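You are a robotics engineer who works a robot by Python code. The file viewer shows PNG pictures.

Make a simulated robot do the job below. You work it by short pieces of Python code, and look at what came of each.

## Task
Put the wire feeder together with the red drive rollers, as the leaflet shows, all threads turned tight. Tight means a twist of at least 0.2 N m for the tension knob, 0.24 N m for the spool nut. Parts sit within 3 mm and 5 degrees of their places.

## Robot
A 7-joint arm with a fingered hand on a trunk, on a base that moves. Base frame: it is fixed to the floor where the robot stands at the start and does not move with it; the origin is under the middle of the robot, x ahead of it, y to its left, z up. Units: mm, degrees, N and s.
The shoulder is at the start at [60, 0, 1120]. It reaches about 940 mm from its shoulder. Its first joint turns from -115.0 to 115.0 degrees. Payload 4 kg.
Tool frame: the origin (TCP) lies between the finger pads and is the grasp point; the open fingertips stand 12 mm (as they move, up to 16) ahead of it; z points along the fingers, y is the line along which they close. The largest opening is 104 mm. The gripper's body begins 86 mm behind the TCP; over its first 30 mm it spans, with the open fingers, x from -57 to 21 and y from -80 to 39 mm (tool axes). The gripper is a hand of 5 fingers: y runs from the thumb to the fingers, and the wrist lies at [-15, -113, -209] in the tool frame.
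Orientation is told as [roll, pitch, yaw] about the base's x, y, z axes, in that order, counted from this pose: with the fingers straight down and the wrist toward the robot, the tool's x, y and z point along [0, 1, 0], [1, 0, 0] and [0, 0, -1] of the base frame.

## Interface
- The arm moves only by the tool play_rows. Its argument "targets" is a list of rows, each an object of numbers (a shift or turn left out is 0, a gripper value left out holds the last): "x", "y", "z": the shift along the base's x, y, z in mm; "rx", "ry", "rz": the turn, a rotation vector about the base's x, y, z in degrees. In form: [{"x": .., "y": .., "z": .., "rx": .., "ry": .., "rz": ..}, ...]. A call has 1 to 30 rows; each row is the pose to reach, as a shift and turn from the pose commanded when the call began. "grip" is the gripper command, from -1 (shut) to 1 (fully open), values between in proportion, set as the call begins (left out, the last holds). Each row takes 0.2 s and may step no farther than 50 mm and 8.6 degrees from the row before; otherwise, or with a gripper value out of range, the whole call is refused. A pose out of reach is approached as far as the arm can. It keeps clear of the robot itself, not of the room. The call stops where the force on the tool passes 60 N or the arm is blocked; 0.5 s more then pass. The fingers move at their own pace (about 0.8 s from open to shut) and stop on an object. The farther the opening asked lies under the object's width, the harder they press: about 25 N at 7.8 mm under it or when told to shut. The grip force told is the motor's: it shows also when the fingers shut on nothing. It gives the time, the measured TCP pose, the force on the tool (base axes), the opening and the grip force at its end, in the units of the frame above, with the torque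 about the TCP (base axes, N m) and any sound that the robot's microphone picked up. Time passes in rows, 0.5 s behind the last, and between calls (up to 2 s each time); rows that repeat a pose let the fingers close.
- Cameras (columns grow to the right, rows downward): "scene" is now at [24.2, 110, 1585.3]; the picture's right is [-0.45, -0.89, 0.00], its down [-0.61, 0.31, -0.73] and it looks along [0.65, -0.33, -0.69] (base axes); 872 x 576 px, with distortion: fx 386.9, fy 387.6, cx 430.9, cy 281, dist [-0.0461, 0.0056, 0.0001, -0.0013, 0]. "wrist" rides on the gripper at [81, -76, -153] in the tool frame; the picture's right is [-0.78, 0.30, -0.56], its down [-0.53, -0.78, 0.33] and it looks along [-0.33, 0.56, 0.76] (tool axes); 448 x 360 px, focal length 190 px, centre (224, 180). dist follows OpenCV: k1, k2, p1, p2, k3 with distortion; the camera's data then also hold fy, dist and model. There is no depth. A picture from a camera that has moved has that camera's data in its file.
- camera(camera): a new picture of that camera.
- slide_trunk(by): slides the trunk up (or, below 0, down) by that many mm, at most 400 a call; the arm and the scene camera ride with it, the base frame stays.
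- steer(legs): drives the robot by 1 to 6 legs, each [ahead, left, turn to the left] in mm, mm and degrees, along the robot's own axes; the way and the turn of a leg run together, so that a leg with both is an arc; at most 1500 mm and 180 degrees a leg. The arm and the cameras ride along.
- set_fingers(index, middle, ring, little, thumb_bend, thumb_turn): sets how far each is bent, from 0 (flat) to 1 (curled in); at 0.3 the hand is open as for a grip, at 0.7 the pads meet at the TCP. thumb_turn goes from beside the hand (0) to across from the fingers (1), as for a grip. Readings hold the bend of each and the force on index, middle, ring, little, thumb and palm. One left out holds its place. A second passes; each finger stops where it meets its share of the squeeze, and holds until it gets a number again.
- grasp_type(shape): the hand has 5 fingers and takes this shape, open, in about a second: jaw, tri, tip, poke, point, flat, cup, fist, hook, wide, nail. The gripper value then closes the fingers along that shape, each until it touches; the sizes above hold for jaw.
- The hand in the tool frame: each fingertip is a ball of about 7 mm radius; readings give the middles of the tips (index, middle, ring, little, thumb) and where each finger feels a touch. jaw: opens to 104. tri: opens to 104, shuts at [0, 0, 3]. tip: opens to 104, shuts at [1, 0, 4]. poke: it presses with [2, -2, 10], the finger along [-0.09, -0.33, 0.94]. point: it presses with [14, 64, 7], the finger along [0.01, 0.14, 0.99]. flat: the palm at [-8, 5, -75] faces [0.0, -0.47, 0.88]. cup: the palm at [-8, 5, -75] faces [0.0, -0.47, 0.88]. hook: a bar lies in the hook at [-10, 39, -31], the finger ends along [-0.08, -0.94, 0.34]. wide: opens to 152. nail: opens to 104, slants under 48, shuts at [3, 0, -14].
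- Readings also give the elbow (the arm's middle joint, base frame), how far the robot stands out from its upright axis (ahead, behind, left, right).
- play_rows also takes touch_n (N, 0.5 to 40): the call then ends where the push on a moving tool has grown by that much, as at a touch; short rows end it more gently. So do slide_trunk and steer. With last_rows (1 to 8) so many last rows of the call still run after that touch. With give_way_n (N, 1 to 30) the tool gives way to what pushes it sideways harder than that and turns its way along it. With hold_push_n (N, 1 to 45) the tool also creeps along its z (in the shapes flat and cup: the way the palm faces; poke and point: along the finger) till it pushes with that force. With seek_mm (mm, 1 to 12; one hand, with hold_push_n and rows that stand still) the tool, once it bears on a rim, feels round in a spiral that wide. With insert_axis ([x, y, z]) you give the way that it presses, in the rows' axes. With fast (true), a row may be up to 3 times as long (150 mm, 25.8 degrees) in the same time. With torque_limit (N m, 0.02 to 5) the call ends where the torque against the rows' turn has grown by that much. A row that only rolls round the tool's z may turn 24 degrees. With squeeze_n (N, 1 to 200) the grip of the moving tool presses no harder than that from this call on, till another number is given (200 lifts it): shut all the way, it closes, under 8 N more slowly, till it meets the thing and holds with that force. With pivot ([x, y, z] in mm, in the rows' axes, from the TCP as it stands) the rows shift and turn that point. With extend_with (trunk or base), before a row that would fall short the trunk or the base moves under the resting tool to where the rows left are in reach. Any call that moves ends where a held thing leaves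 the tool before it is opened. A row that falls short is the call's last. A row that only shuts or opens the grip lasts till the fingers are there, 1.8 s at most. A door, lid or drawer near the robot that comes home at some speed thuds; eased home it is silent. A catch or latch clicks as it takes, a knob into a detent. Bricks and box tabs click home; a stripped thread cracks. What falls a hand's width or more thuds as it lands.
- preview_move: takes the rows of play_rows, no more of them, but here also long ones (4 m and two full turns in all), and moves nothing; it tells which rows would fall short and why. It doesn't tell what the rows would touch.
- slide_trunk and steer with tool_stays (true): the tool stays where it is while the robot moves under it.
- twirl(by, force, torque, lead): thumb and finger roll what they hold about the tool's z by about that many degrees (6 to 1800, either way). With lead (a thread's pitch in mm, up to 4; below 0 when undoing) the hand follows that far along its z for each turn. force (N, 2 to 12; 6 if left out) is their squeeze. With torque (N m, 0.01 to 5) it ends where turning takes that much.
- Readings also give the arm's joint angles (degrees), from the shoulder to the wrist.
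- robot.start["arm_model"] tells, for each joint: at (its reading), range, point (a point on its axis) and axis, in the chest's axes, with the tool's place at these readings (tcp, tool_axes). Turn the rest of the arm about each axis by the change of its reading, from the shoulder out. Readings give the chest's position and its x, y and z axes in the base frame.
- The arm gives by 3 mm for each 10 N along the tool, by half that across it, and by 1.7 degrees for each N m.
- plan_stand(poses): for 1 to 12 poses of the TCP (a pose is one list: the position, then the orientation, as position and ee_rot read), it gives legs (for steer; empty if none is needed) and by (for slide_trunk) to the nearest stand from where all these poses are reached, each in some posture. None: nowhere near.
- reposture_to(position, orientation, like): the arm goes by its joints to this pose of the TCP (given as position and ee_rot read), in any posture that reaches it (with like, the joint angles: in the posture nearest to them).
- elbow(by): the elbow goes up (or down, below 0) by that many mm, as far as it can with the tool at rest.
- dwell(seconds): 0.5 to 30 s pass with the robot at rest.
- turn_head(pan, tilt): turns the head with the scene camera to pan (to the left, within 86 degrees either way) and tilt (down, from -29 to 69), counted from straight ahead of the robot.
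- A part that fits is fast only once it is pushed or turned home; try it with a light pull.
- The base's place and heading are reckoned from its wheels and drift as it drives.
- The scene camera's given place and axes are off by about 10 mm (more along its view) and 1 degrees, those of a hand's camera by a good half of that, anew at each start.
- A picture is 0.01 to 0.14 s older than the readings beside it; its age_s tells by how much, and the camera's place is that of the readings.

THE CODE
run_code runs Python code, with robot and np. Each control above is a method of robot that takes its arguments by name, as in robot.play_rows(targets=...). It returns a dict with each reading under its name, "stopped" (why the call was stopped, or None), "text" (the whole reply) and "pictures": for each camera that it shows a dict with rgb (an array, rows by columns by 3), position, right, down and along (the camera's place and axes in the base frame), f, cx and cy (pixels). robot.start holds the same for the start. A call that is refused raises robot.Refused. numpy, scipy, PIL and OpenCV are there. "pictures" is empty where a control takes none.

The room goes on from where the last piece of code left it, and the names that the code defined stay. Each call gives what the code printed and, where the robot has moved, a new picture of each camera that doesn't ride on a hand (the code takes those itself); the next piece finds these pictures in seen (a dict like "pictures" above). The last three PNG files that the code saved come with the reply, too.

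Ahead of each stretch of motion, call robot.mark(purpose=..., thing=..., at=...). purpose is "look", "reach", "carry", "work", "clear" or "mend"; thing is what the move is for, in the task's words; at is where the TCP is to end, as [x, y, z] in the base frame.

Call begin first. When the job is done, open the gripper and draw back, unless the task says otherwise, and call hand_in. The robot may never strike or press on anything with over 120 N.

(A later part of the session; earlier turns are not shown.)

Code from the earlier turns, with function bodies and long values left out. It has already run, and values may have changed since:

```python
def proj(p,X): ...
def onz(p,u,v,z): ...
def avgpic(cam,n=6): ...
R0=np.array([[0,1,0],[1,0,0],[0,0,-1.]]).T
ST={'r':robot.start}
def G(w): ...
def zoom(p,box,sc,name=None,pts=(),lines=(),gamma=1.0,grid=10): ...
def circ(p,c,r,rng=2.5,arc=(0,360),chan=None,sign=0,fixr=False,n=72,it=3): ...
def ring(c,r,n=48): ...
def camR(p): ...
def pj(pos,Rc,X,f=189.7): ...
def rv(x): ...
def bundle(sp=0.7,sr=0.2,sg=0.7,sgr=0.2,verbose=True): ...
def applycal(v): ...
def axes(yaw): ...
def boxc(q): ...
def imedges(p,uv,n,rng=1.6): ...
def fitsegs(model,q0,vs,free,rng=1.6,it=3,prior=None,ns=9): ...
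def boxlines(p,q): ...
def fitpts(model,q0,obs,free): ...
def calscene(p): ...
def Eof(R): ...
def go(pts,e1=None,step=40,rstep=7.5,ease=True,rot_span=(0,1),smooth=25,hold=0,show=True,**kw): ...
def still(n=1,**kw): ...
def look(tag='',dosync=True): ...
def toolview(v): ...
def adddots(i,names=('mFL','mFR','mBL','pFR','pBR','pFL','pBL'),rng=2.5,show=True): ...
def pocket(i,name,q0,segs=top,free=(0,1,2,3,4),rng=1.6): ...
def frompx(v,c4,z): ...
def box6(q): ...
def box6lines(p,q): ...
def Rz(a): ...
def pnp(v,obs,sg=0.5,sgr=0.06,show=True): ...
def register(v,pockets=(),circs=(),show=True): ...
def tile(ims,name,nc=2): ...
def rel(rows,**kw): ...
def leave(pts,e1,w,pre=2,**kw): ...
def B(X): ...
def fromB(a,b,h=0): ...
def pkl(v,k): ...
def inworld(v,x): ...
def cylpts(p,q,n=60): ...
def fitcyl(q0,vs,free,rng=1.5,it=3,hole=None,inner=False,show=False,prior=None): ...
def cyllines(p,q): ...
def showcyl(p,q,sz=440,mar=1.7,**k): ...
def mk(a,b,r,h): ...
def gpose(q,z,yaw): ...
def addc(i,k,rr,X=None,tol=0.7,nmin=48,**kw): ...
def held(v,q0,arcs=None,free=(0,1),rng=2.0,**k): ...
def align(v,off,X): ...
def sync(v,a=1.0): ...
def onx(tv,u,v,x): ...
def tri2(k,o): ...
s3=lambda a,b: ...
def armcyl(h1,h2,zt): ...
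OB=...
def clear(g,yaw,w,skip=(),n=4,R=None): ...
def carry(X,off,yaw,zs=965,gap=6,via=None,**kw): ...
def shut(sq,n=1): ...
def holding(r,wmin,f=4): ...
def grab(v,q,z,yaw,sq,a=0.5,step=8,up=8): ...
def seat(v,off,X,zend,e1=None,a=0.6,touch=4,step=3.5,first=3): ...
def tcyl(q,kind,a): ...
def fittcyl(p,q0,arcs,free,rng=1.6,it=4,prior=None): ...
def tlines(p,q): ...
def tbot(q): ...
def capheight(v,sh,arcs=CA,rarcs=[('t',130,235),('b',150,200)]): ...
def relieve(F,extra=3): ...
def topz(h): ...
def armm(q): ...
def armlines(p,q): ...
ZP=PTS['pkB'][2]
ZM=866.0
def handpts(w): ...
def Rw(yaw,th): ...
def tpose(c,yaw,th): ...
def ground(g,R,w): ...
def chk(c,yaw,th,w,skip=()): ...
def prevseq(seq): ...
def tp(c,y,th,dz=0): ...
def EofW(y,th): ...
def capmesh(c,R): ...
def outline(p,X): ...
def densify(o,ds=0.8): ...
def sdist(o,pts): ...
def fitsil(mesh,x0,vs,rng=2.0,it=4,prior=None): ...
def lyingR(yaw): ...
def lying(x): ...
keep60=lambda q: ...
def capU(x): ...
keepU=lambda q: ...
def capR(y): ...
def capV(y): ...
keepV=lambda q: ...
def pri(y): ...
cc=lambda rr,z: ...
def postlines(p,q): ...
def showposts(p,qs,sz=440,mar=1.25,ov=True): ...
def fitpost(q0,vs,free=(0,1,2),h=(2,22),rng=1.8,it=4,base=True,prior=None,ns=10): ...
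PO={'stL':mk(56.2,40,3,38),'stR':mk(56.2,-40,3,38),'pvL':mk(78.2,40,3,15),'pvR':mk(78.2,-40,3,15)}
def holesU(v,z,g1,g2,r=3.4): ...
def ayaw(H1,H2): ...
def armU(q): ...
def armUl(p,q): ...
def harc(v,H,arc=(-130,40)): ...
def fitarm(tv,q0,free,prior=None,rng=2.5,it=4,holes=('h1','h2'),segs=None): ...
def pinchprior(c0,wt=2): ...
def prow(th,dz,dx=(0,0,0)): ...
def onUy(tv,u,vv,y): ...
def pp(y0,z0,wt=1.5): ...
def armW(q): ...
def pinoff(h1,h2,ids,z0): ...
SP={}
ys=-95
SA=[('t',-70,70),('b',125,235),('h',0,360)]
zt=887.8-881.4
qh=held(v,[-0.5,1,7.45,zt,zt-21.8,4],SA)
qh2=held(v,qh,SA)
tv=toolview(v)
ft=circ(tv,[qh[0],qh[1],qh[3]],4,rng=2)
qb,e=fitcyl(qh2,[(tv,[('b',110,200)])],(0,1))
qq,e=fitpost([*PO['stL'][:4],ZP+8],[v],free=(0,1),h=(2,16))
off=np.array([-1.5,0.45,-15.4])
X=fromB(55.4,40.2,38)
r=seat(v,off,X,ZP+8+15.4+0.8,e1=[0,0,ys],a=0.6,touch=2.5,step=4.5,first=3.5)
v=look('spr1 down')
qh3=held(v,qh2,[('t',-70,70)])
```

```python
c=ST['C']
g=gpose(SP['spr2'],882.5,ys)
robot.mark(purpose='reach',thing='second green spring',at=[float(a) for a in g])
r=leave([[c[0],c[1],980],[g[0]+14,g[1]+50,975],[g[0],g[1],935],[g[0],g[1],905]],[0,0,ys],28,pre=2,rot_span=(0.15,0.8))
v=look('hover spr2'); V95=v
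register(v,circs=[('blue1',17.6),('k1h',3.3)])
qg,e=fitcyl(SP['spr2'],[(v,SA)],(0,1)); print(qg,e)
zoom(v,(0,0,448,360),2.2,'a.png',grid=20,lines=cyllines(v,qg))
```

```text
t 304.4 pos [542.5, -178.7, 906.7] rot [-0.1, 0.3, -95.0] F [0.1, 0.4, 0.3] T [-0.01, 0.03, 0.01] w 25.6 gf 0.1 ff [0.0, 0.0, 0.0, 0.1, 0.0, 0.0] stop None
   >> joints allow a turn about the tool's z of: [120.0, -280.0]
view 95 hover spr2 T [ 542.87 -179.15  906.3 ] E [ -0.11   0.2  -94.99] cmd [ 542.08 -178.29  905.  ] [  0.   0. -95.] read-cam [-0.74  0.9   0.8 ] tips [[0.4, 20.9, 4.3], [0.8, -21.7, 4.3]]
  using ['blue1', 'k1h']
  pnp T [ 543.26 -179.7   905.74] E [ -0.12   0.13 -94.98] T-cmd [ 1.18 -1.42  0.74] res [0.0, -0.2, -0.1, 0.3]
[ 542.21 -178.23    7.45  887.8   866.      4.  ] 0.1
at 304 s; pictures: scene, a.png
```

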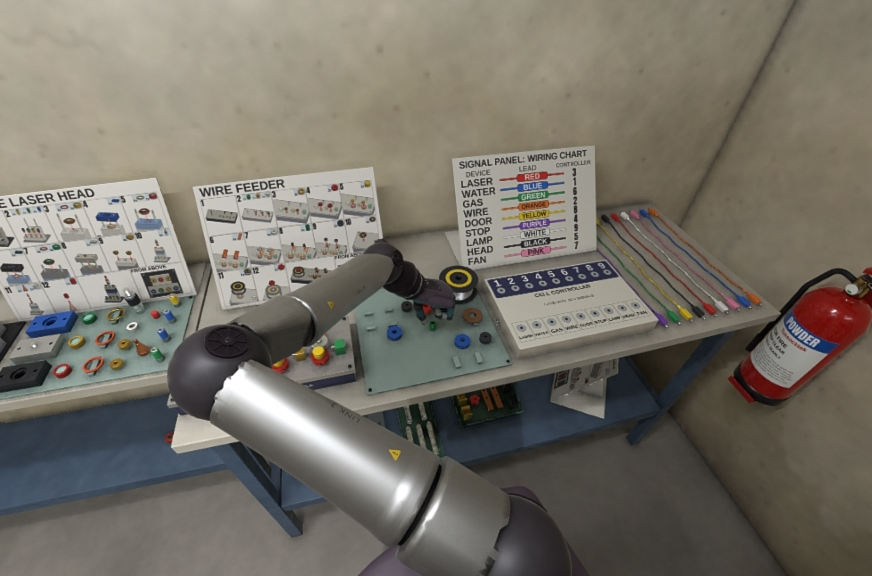

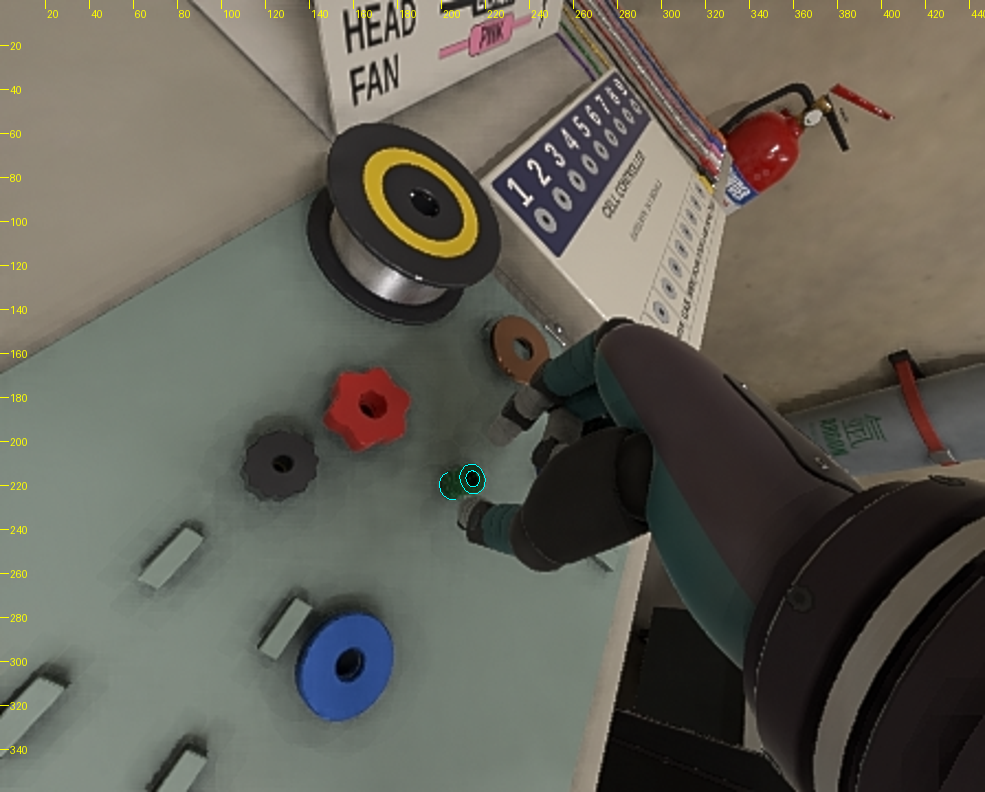

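```python
sync(v,0.6); g=gpose(qg,882,ys)
r=go([g+[0,0,12],g],[0,0,ys],step=8)
r=shut(5,n=3); print(holding(r,6,3))
v=look('spr2 held'); register(v,circs=[('blue1',17.6),('k1h',3.3)])
zt=887.8-v['T'][2]
qh=held(v,[-1,0.3,7.45,zt,zt-21.8,4],SA)
showcyl(toolview(v),qh,sz=500,mar=3).save('a.png')
```

```text
t 305.6 pos [539.8, -177.4, 882.7] rot [-0.1, 0.3, -95.0] F [0.0, 0.1, -0.2] T [0.0, -0.02, -0.01] w 25.6 gf 0.1 ff [0.0, 0.0, 0.0, 0.0, 0.0, 0.1] stop None
   >> joints allow a turn about the tool's z of: [120.0, -280.0]
t 307.3 pos [539.7, -177.4, 882.5] rot [-0.1, 0.3, -95.0] F [0.3, 0.3, 0.6] T [-0.01, -0.01, -0.03] w 0.0 gf 4.8 ff [0.1, 0.1, 0.1, 0.0, 0.1, 0.0] stop stopped in row 3: the held thing left the tool; the commanded pose is now the measured one
   >> mean force: [0.03, -0.13, 0.07] | joints allow a turn about the tool's z of: [120.0, -280.0] | stopped in row 3: the held thing left the tool; the commanded pose is now the measured one
False
view 96 spr2 held T [ 540.64 -176.47  882.27] E [ -0.1    0.22 -95.01] cmd [ 539.7 -177.4  882.5] [ -0.1   0.3 -95. ] read-cam [-1.87 -1.86  0.45] tips [[1.9, 3.9, 3.5], [0.6, -7.6, 3.6]]
  using ['blue1', 'k1h']
  pnp T [ 541.07 -177.55  882.07] E [ -0.1   0.1 -95. ] T-cmd [ 1.37 -0.15 -0.43] res [-0.1, -0.3, 0.1, 0.0]
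  in hand [ -3.38   0.41   7.45   5.73 -16.07   4.  ] 0.49
at 309 s; pictures: scene, a.png
```

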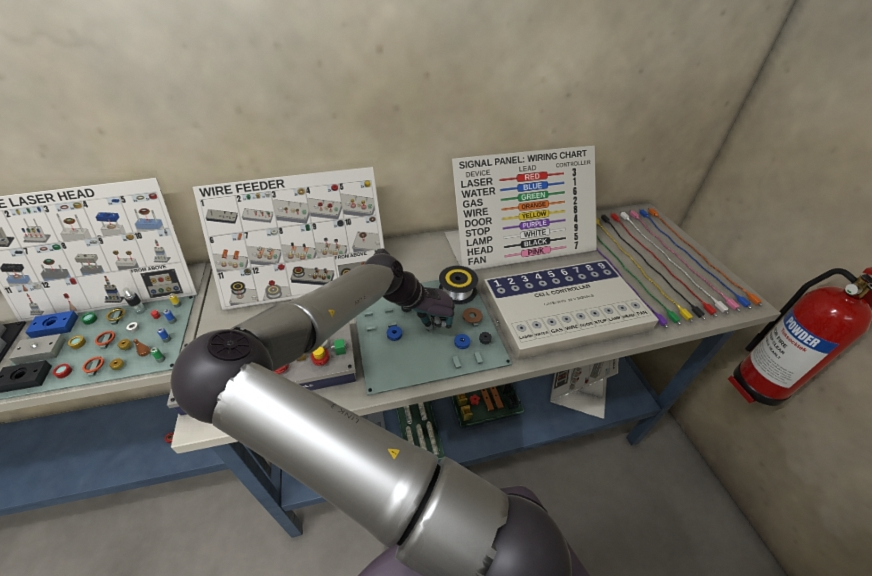

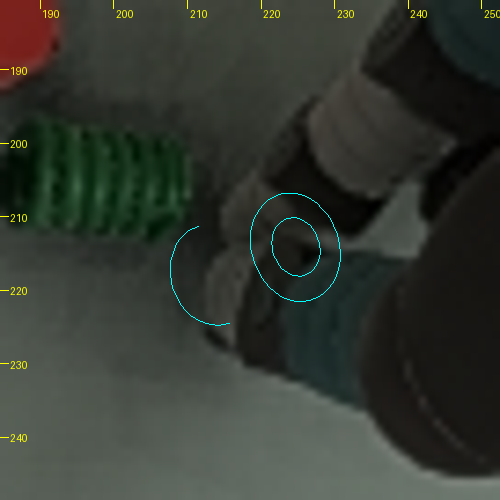

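```python
V96=v
ps=avgpic('scene'); calscene(ps)
tile([zoom(v,(140,150,260,250),6,gamma=0.7),zoom(ps,(400,290,460,340),12,gamma=0.8)],'a.png')
```

```text
at 314 s; pictures: a.png
```

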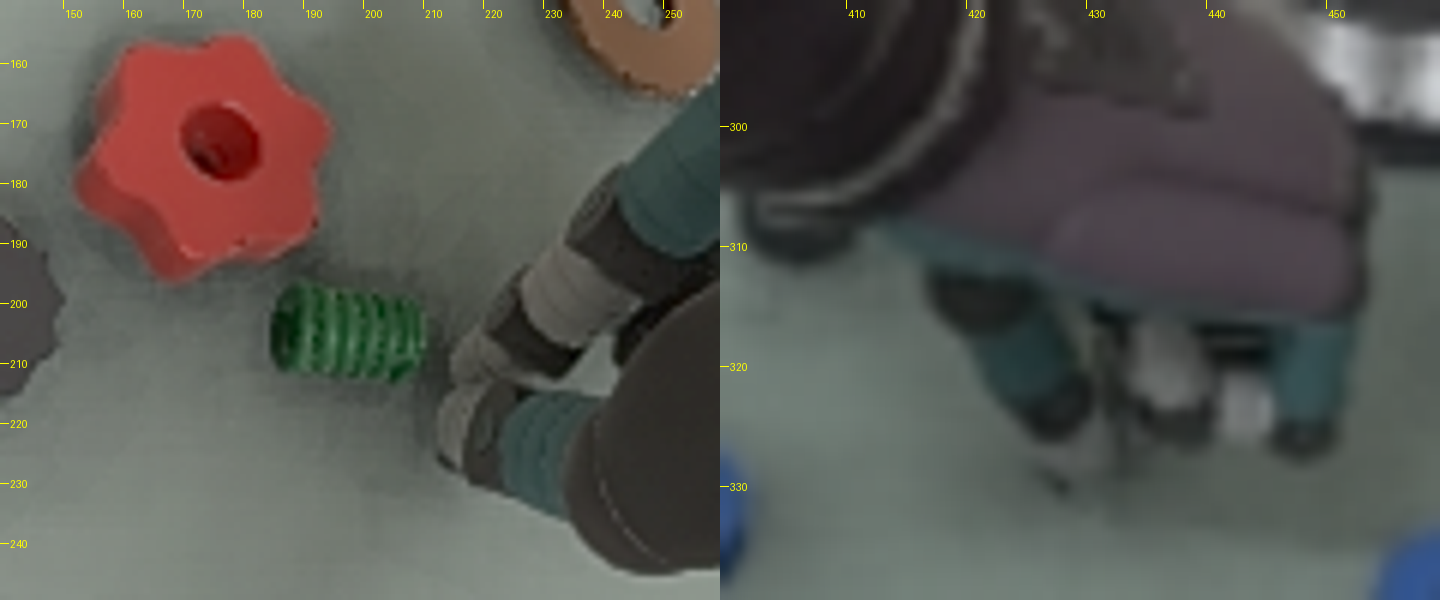

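```python
def sprmesh(c,R,r=7.3,L=22):
    a=np.linspace(0,2*np.pi,60,endpoint=False)
    return np.array(c)+np.vstack([np.stack([r*np.cos(a),r*np.sin(a),z+0*a],1) for z in (-L/2,L/2)])@R.T
v=look('spr2 lying'); register(v,circs=[('blue1',17.6),('k1h',3.3)]); V97=v
a=onz(v,186.5,204.5,873.4); b=onz(v,208,206,873.4); print(a,b)
c0=(a+b)/2; y0=np.degrees(np.arctan2(*(a-b)[[1,0]]))-90
ml=lambda x: sprmesh([x[0],x[1],ZM+7.4],lyingR(x[2]))
xs,e=fitsil(ml,[c0[0],c0[1],y0],[(v,lambda q:np.ones(len(q),bool))]); print(xs,e)
o=outline(v,ml(xs))
# spool nut
f=circ(v,[601.2,-189.5,887],6.5,rng=3); print('nut hole',f['c'],f['r'],f['n'])
zoom(v,(140,150,260,250),8,'a.png',gamma=0.7,lines=[np.vstack([o,o[:1]]),proj(v,ring(f['c'],f['r'])),proj(v,ring(f['c'],21))])
print(OB['nut'],OB['k1'],OB['washer'],OB['spool'])
```

```text
view 97 spr2 lying T [ 540.64 -176.47  882.27] E [ -0.1    0.22 -95.01] cmd [ 539.7 -177.4  882.5] [ -0.1   0.3 -95. ] read-cam [-1.87 -1.86  0.45] tips [[1.9, 3.9, 3.5], [0.6, -7.6, 3.6]]
  using ['blue1', 'k1h']
  pnp T [ 541.05 -177.58  882.09] E [ -0.1   0.1 -95. ] T-cmd [ 1.35 -0.18 -0.41] res [-0.0, -0.3, 0.1, 0.0]
[ 578.22 -171.69  873.4 ] [ 555.58 -180.47  873.4 ]
[ 567.08 -176.11  -71.43] 0.34
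nut hole [ 602.15 -189.65  887.  ] 6.324080580097886 72
[(np.float64(601.1791175593775), np.float64(-189.4473825620109), 21, np.float64(887.4))] [(np.float64(624.4270092010521), np.float64(-150.2787371750712), 15, np.float64(885.9))] [(np.float64(527.3749024108486), np.float64(-278.16230869765724), 24, np.float64(878.9))] [(np.float64(625.5031219989762), np.float64(-297.4257003094903), 50, np.float64(911.9))]
at 316 s; pictures: a.png
```

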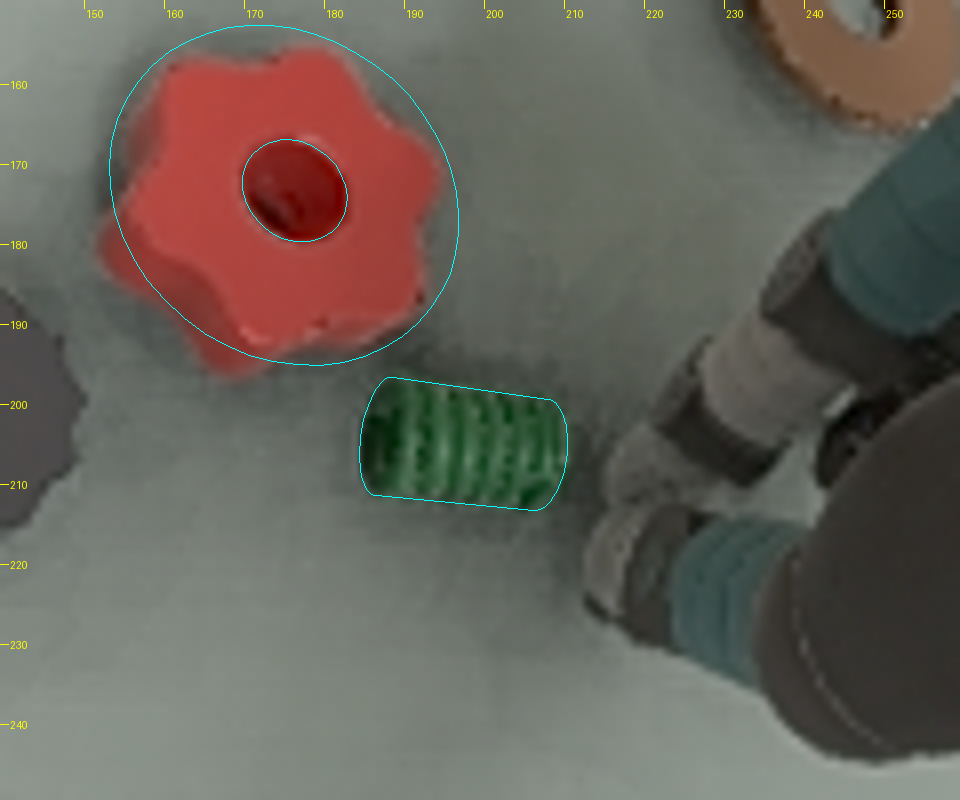

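```python
OB['nut']=[(602.1,-189.6,20.3,887.2)]
sl=fromB(56.2,40); OB['sprL']=[(sl[0],sl[1],7.5,ZP+30)]; OB.pop('spr2')
cs=np.array([xs[0],xs[1],874.6]); yl=xs[2]
print(chk(cs,yl,-45,26))
cr=fromB(56.2,-40,22)
for y in (-71,-60,-45,-30):
    print(y,chk(cr,y,45,26,skip=('plate','stR')), B(tpose(cr,y,45)+Rw(y,45)@[-76,81,153]))
    print(prevseq([tp(cs,yl,-45,25),tp(cs,yl,-45),tp(cs,yl,-45,60),tp(cr+[-10,-80,0],(y+yl)/2,0,60),tp(cr,y,45,45),tp(cr,y,45)]).split('\n')[0:3])
```

```text
([(1.5, 'nut', 'index'), (3.3, 'blue2', 'palm'), (23.5, 'washer', 'little')], (6.8, 'little'))
-71 ([(6.2, 'greyR', 'thumb'), (6.6, 'armR', 'thumb'), (10.5, 'pvR', 'index')], (63.5, 'index')) [155.1  115.84  75.17]
['every row is in reach', 'fingertips at the last pose, as now bent (base frame): [[617.0, 62.0, 930.0], [642.0, 78.0, 974.0], [635.0, 80.0, 991.0], [631.0, 80.0, 1003.0], [612.0, 73.0, 932.0]]']
-60 ([(2.4, 'greyR', 'thumb'), (6.2, 'armR', 'thumb'), (7.3, 'pvR', 'index')], (63.5, 'index')) [123.54 131.84  75.17]
['every row is in reach', 'fingertips at the last pose, as now bent (base frame): [[617.0, 63.0, 930.0], [639.0, 83.0, 974.0], [632.0, 84.0, 991.0], [628.0, 83.0, 1003.0], [611.0, 72.0, 932.0]]']
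-45 ([(-2.2, 'greyR', 'thumb'), (3.3, 'pvR', 'index'), (6.1, 'armR', 'thumb')], (63.5, 'index')) [ 76.77 143.42  75.17]
['every row is in reach', 'fingertips at the last pose, as now bent (base frame): [[618.0, 64.0, 930.0], [633.0, 89.0, 974.0], [627.0, 88.0, 991.0], [623.0, 86.0, 1003.0], [610.0, 71.0, 932.0]]']
-30 ([(-5.3, 'greyR', 'thumb'), (0.3, 'pvR', 'index'), (6.1, 'armR', 'thumb')], (63.5, 'index')) [ 28.6  142.49  75.17]
['every row is in reach', 'fingertips at the last pose, as now bent (base frame): [[618.0, 65.0, 930.0], [627.0, 93.0, 974.0], [620.0, 90.0, 991.0], [618.0, 88.0, 1003.0], [608.0, 70.0, 932.0]]']
at 316 s; pictures: scene
```

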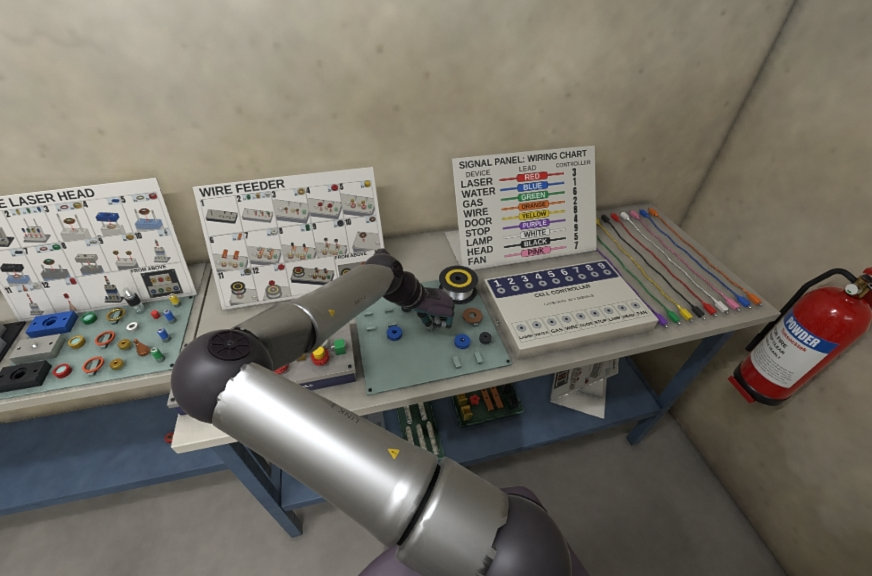

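```python
th=-43
ax=Rz(yl)@np.array([0,1.,0]); cs=np.array([xs[0],xs[1],874.6])-1.5*ax
g=tpose(cs,yl,th)
robot.mark(purpose='mend',thing='second green spring',at=[float(a) for a in g])
c=ST['C']
r=go([[c[0],c[1],905],g+[-6,-2,32],g+[0,0,20]],EofW(yl,th),rot_span=(0.25,0.92),grip=G(25),smooth=10)
v=look('tilted over spr2'); V98=v
register(v,circs=[('blue1',17.6),('k1h',3.3)])
x2,e=fitsil(ml,xs,[(v,lambda q:np.ones(len(q),bool))]); print(x2,e)
o=outline(v,ml(x2))
tile([zoom(v,(0,0,448,360),1.6,grid=20),zoom(v,(165,165,265,245),7.2,gamma=0.7,lines=[np.vstack([o,o[:1]])])],'a.png')
```

```text
t 319.7 pos [564.0, -177.8, 897.5] rot [42.9, -0.2, -71.5] F [1.0, -0.2, 0.3] T [0.0, 0.02, -0.01] w 24.8 gf 0.1 ff [0.0, 0.0, 0.0, 0.0, 0.0, 0.1] stop None
   >> joints allow a turn about the tool's z of: [200.0, -320.0]
view 98 tilted over spr2 T [ 563.87 -177.6   896.79] E [ 42.95  -0.26 -71.46] cmd [ 563.57 -177.18  897.36] [ 43.     0.   -71.43] read-cam [ 0.26 -0.41  1.43] tips [[-0.5, 19.3, 3.9], [-0.1, -19.5, 3.1]]
  using ['mBL', 'blue1', 'k1h']
  pnp T [ 565.17 -178.14  896.88] E [ 43.03  -0.35 -71.45] T-cmd [ 1.6  -0.96 -0.48] res [-0.0, 0.0, -0.2, -0.3, -0.0, -0.1]
[ 567.36 -175.56  -69.46] 0.27
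at 320 s; pictures: scene, a.png
```

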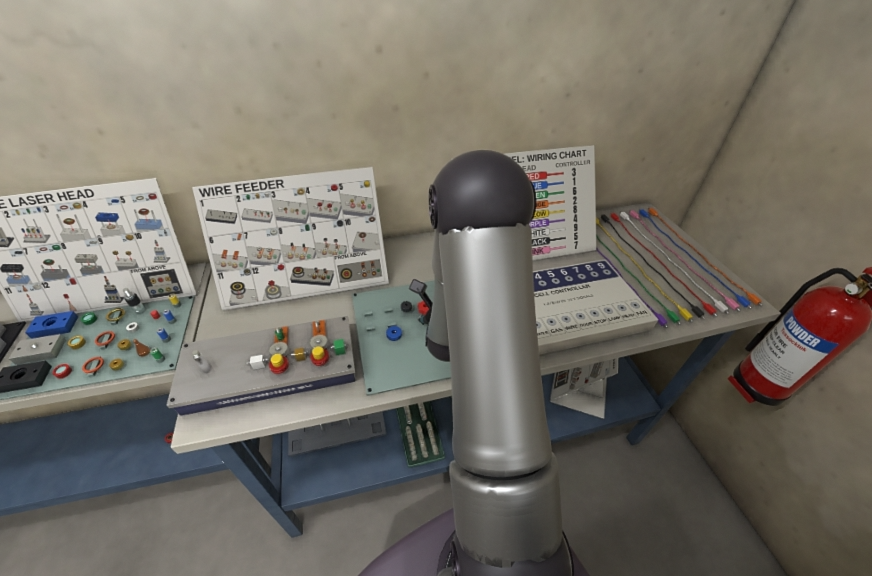

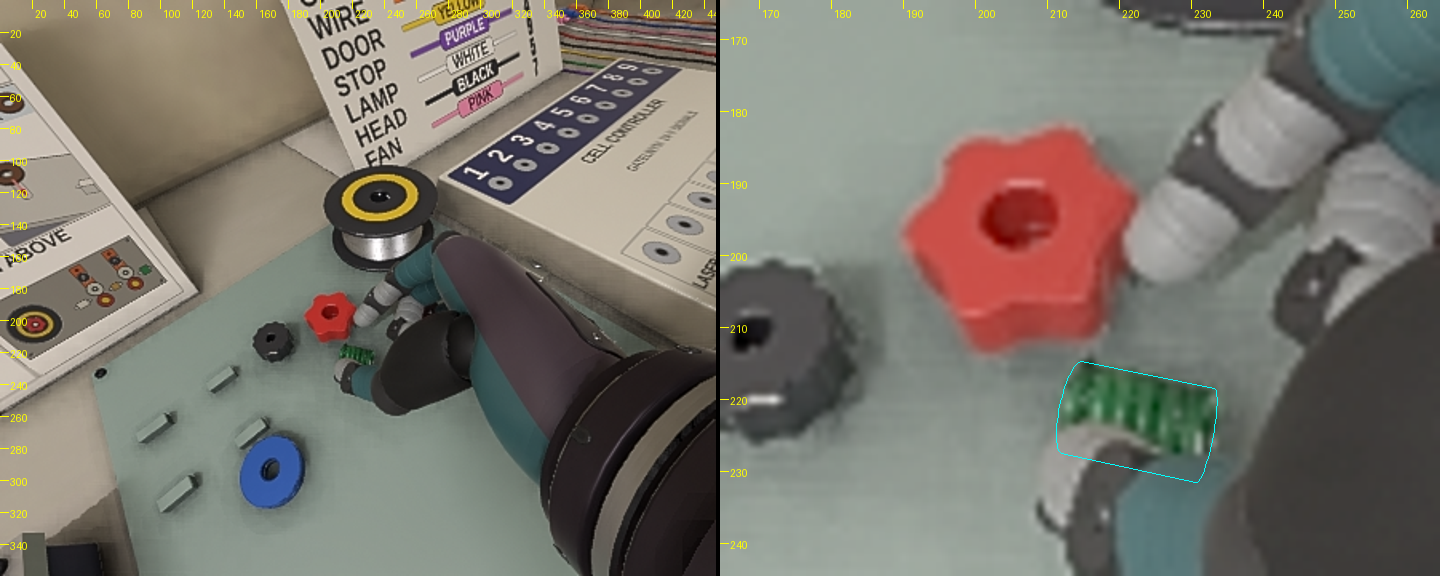

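```python
sync(v,0.7); g=tpose(np.array([567.2,-175.9,873.6])-1.5*ax,yl,th)
r=go([g+[0,0,14],g],EofW(yl,th),step=3.5,ease=False,smooth=2,touch_n=2.5)
v=look('at lying spr2'); register(v,circs=[('blue1',17.6),('k1h',3.3)])
tips=[inworld(v,t) for t in toolview(v)['tipsU'][[0,4]]]; print(tips)
x2,e=fitsil(ml,xs,[(v,lambda q:(q[:,1]<212)|(q[:,0]>228))]); print(x2,e)
o=outline(v,ml(xs))
zoom(v,(185,175,265,245),10,'a.png',gamma=0.7,lines=[np.vstack([o,o[:1]])],pts=proj(v,tips))
```

```text
t 321.8 pos [562.8, -174.8, 877.9] rot [43.3, 0.2, -71.4] F [0.9, -0.2, 0.0] T [0.03, -0.01, 0.02] w 25.2 gf 0.1 ff [0.1, 0.1, 0.0, 0.2, 0.5, 0.1] stop stopped in row 6: the force on the tool changed by as much as was asked; the commanded pose now lies on the row's line, as far along as the tool got
   >> touch: [-, -, -, -, [-5.3, -22.3, 12.5]] | joints allow a turn about the tool's z of: [200.0, -310.0] | stopped in row 6: the force on the tool changed by as much as was asked; the commanded pose now lies on the row's line, as far along as the tool got
view 99 at lying spr2 T [ 563.13 -174.65  877.9 ] E [ 43.31   0.15 -71.45] cmd [ 562.8 -174.8  877.9] [ 43.3   0.2 -71.4] read-cam [-0.66 -0.3  -0.01] tips [[-0.5, 19.3, 3.9], [-0.1, -19.5, 3.1]]
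  using ['mBL', 'blue1', 'k1h']
  pnp T [ 563.34 -175.07  877.51] E [ 43.28   0.1  -71.48] T-cmd [ 0.54 -0.27 -0.39] res [0.1, 0.1, 0.1, -0.2, -0.1, 0.1]
[array([ 571.66, -192.64,  874.3 ]), array([ 559.09, -155.93,  875.22])]
[ 567.22 -175.82  -71.54] 0.25
at 322 s; pictures: scene, a.png
```

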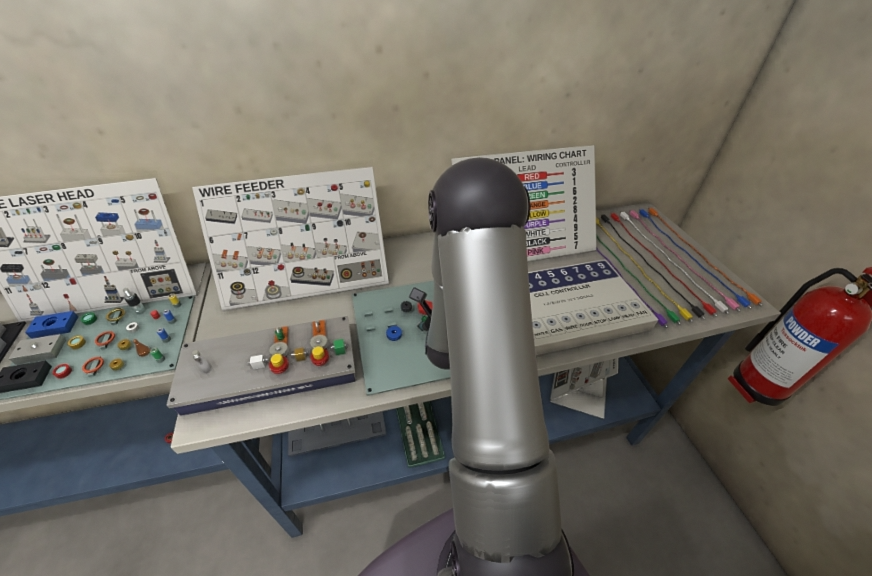

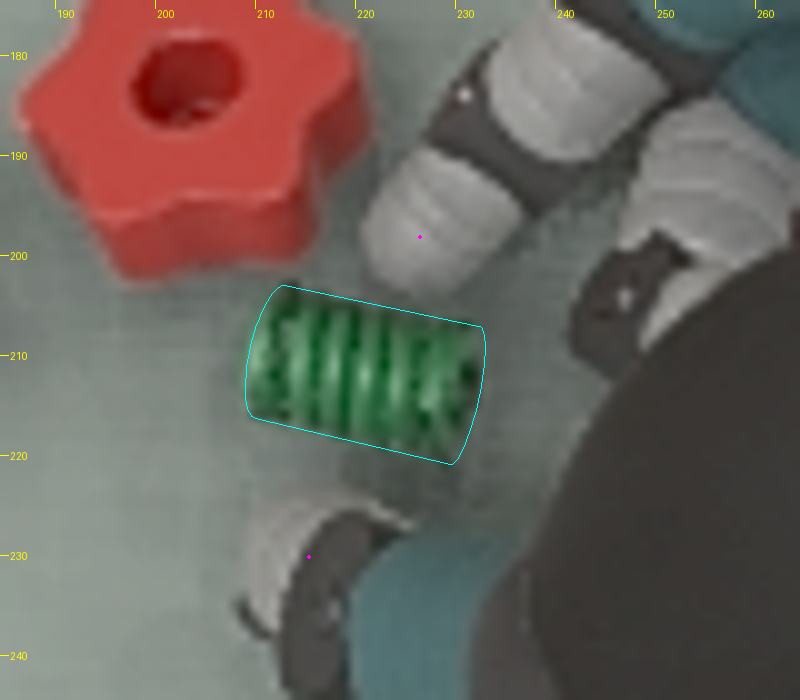

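```python
r=shut(3.5,n=3); print(holding(r,6,2.5))
v=look('lying spr2 held'); register(v,circs=[('blue1',17.6),('k1h',3.3)]); V100=v
tips=[inworld(v,t) for t in toolview(v)['tipsU'][[0,4]]]; print(tips)
o=outline(v,ml(xs))
zoom(v,(185,175,265,245),10,'a.png',gamma=0.7,lines=[np.vstack([o,o[:1]])],pts=proj(v,tips))
```

```text
t 323.3 pos [562.5, -176.2, 878.7] rot [43.3, 0.2, -71.5] F [-0.3, 0.1, 1.0] T [0.02, 0.0, 0.02] w 8.8 gf 2.6 ff [3.3, 0.0, 0.0, 0.0, 3.7, 0.0] stop None
   >> mean force: [-0.2, 0.0, 0.67] | touch: [[1.4, 7.1, 4.9], -, -, -, [-0.1, -9.5, 4.8]] | joints allow a turn about the tool's z of: [200.0, -310.0]
True
view 100 lying spr2 held T [ 563.3  -175.63  878.12] E [ 43.27   0.11 -71.54] cmd [ 562.8 -174.8  877.9] [ 43.3   0.2 -71.4] read-cam [-1.6  -1.14  1.17] tips [[1.4, 11.6, 4.5], [0.5, -13.8, 3.2]]
  using ['mBL', 'blue1', 'k1h']
  pnp T [ 563.73 -175.74  877.66] E [ 43.24   0.03 -71.55] T-cmd [ 0.93 -0.94 -0.24] res [-0.2, 0.1, 0.2, -0.3, 0.1, 0.2]
[array([ 571.3 , -185.44,  875.34]), array([ 561.79, -161.84,  875.68])]
at 323 s; pictures: scene, a.png
```

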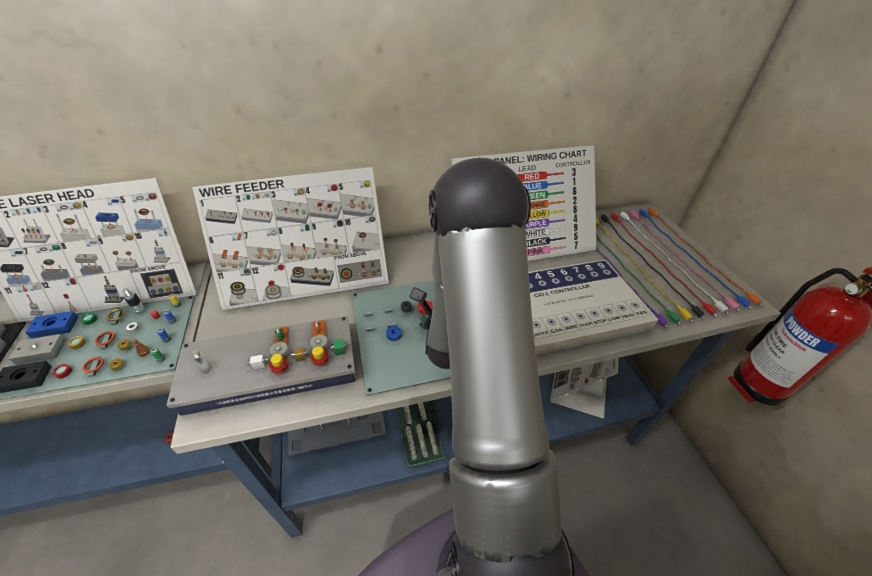

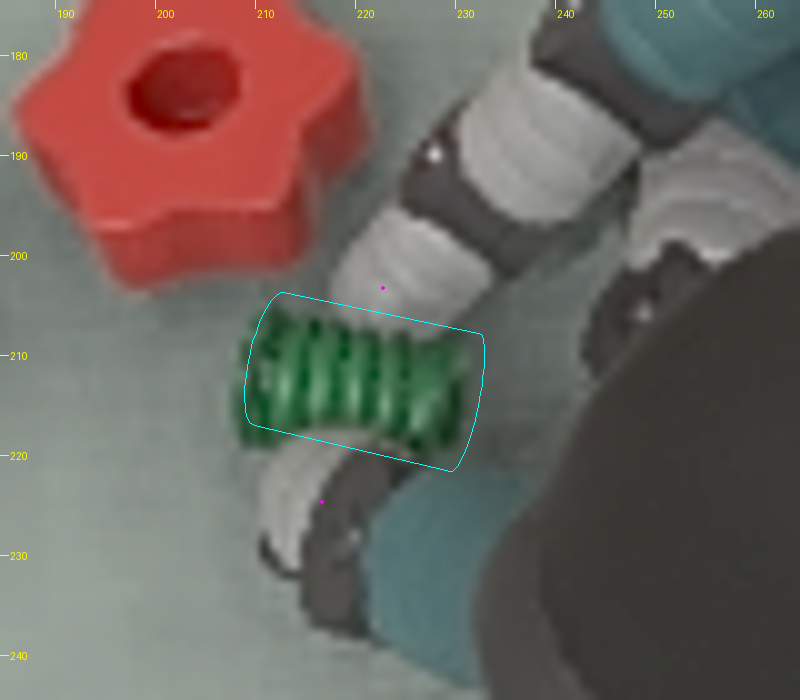

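```python
keepS=lambda q:(q[:,0]<215)|(q[:,0]>227)|(q[:,1]<211)
x3,e=fitsil(ml,[566.6,-174,-74],[(v,keepS)]); print(x3,e)
RU=v['R']@R0.T
cU=RU.T@(np.array([x3[0],x3[1],ZM+7.4])-v['T']); aU=RU.T@(Rz(x3[2])@np.array([0,1.,0])); print(cU,aU)
robot.mark(purpose='carry',thing='second green spring',at=[float(a) for a in tpose(cr,-71,47)])
r=rel([[0,0,4],[0,0,11],[0,0,20]])
v=look('lying spr2 lifted')
tv=toolview(v); o=outline(toolview(V100),sprmesh(cU,RU.T@lyingR(x3[2])))
tile([zoom(w,(195,185,255,240),11,gamma=0.7,lines=[np.vstack([o,o[:1]])]) for w in (V100,v)],'a.png')
```

```text
[ 567.58 -174.09  -66.63] 0.3
[-0.34  0.12 -5.96] [-0.09  0.73 -0.68]
t 324.4 pos [563.9, -176.7, 899.2] rot [43.1, 0.1, -71.5] F [0.1, -0.1, 0.3] T [0.0, 0.0, 0.0] w 8.7 gf 2.8 ff [3.2, 0.1, 0.0, 0.0, 3.2, 0.1] stop None
   >> touch: [[0.5, 6.6, 6.0], -, -, -, [0.4, -7.7, 4.3]] | joints allow a turn about the tool's z of: [200.0, -320.0]
view 101 lying spr2 lifted T [ 564.05 -175.86  898.77] E [ 43.14   0.1  -71.47] cmd [ 562.8 -174.8  897.9] [ 43.3   0.2 -71.4] read-cam [-0.31 -1.67  0.86] tips [[1.4, 11.6, 4.5], [0.5, -13.8, 3.2]]
at 324 s; pictures: scene, a.png
```

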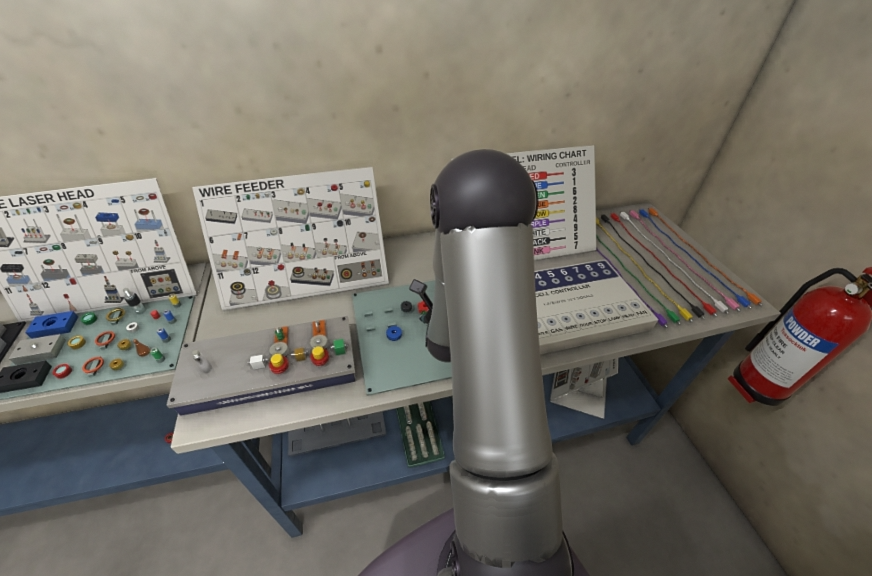

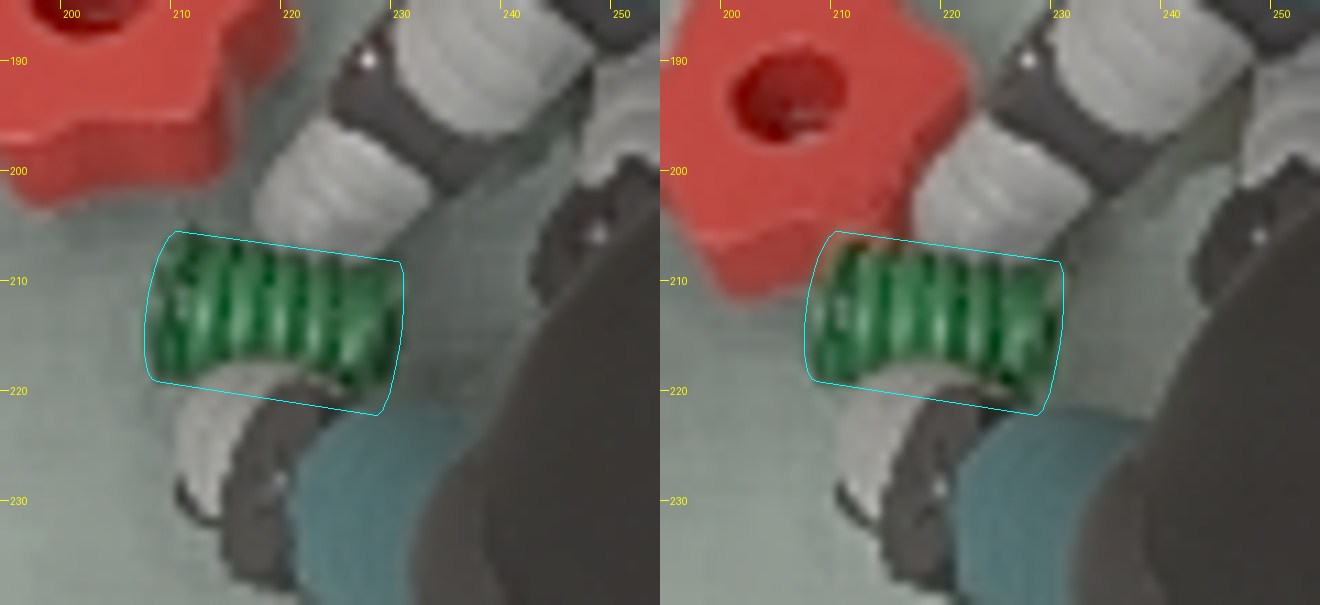

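```python
def upright(R,a):
    w=R@a; w=w/np.linalg.norm(w); k=np.cross(w,[0,0,-1.]); ang=np.degrees(np.arcsin(np.linalg.norm(k)))
    return rv(k/np.linalg.norm(k)*ang)@R
aU=aU/np.linalg.norm(aU); aU[0]=-0.075; aU/=np.linalg.norm(aU)
Rp=upright(Rw(-71,47),aU); ep=Eof(Rp@R0); print(ep,Rp@aU)
bU=cU+11*aU
X=fromB(55.8,-39.9,38); tgt=X-Rp@bU
print(clear(tgt+[0,0,-29],0,24,skip=('plate','stR'),R=Rp))
p=ST['C']
r=go([[p[0],p[1],975],[tgt[0]-10,tgt[1]-60,995],tgt+[0,0,30],tgt+[0,0,7]],ep,rot_span=(0.12,0.85),rstep=7,step=30)
v=look('spr2 over stud'); V102=v
register(v,circs=[('blue1',17.6),('k1h',3.3)])
tv=toolview(v)
def Rax(a):
    a=np.array(a)/np.linalg.norm(a); x=np.array([1.,0,0])-a[0]*a; x/=np.linalg.norm(x); return np.stack([x,np.cross(a,x),a],1)
o=outline(tv,sprmesh(cU,Rax(aU)))
print('bottom',B(inworld(v,bU)))
tile([zoom(v,(0,0,448,360),1.6,grid=20),zoom(v,(150,165,250,245),7.2,gamma=0.7,lines=[np.vstack([o,o[:1]])]+postlines(v,[*PO['stR'][:4],ZP+8])+postlines(v,[*PO['pvR'][:4],ZP+8]))],'a.png')
```

```text
[-46.76  -4.3  -71.01] [ 0. -0. -1.]
[(5.2, 'armR', 'thumb'), (7.4, 'greyR', 'thumb'), (10.0, 'pvR', 'index'), (17.6, 'stL', 'thumb')]
t 328.4 pos [599.2, -19.0, 992.2] rot [-26.5, -3.8, -71.8] F [-0.2, 0.6, 0.9] T [0.0, 0.0, 0.0] w 0.0 gf 2.7 ff [0.0, 0.0, 0.1, 0.0, 0.0, 0.0] stop stopped in row 18: the held thing left the tool; the commanded pose is now the measured one
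   >> joints allow a turn about the tool's z of: [40.0, -170.0] | heard: thud | stopped in row 18: the held thing left the tool; the commanded pose is now the measured one
view 102 spr2 over stud T [600.18 -18.86 991.09] E [-26.45  -3.87 -71.76] cmd [599.2 -19.  992.2] [-26.5  -3.8 -71.8] read-cam [-1.96 -0.28  2.23] tips [[0.6, 5.7, 4.8], [-0.1, -7.5, 2.7]]
  using ['mBL', 'pFR', 'pBR', 'blue1', 'k1h']
  pnp T [600.99 -19.42 990.89] E [-26.46  -3.96 -71.72] T-cmd [ 1.79 -0.42 -1.31] res [-0.1, -0.2, 0.1, -0.1, 0.1, 0.0, 0.3, 0.1, -0.0, 0.2]
bottom [  66.19 -123.96   65.48]
at 329 s; pictures: scene, a.png
```

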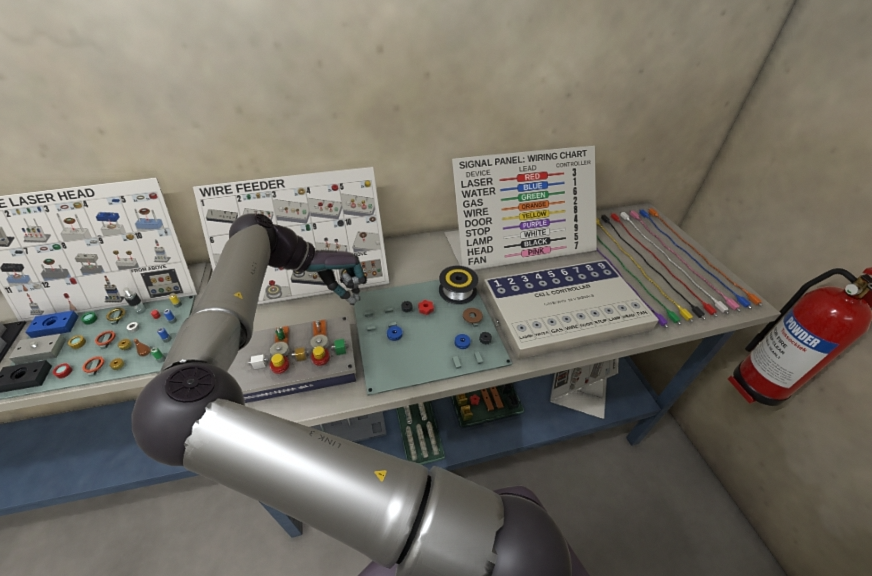

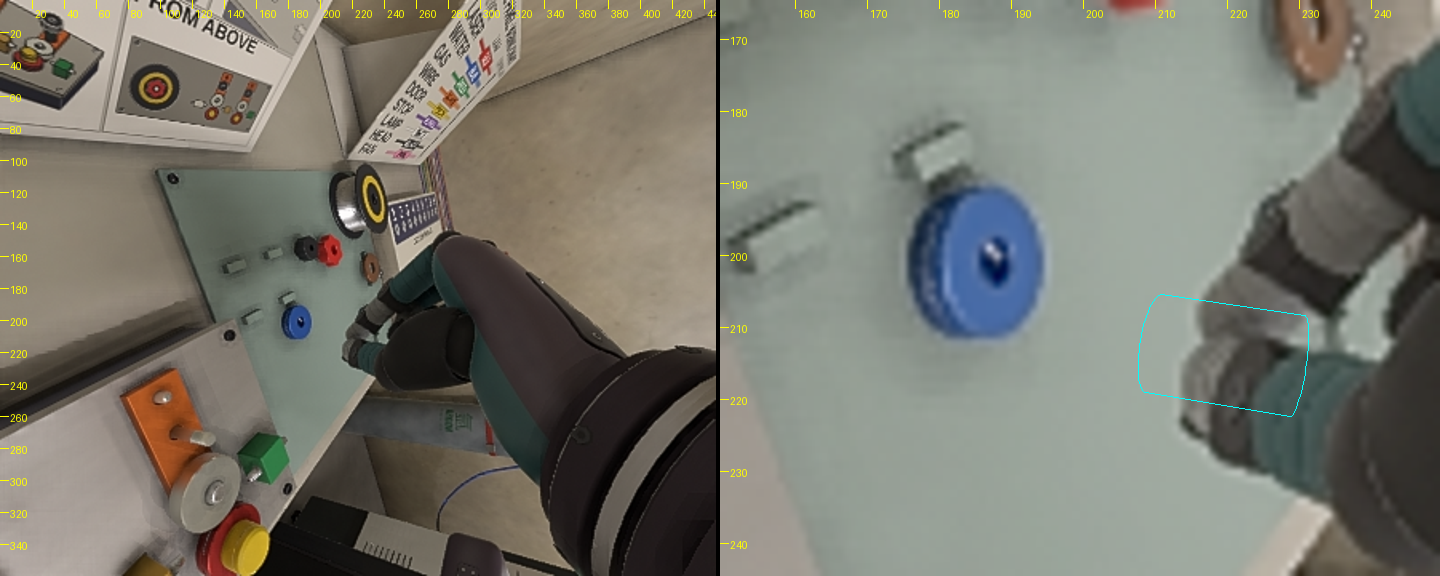

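```python
ps=avgpic('scene',4); calscene(ps)
zoom(ps,(140,260,540,576),3.2,'a.png',gamma=0.75,grid=20)
zoom(v,(0,0,448,360),3,'b.png',gamma=0.75,grid=20)
```

```text
at 329 s; pictures: a.png, b.png
```

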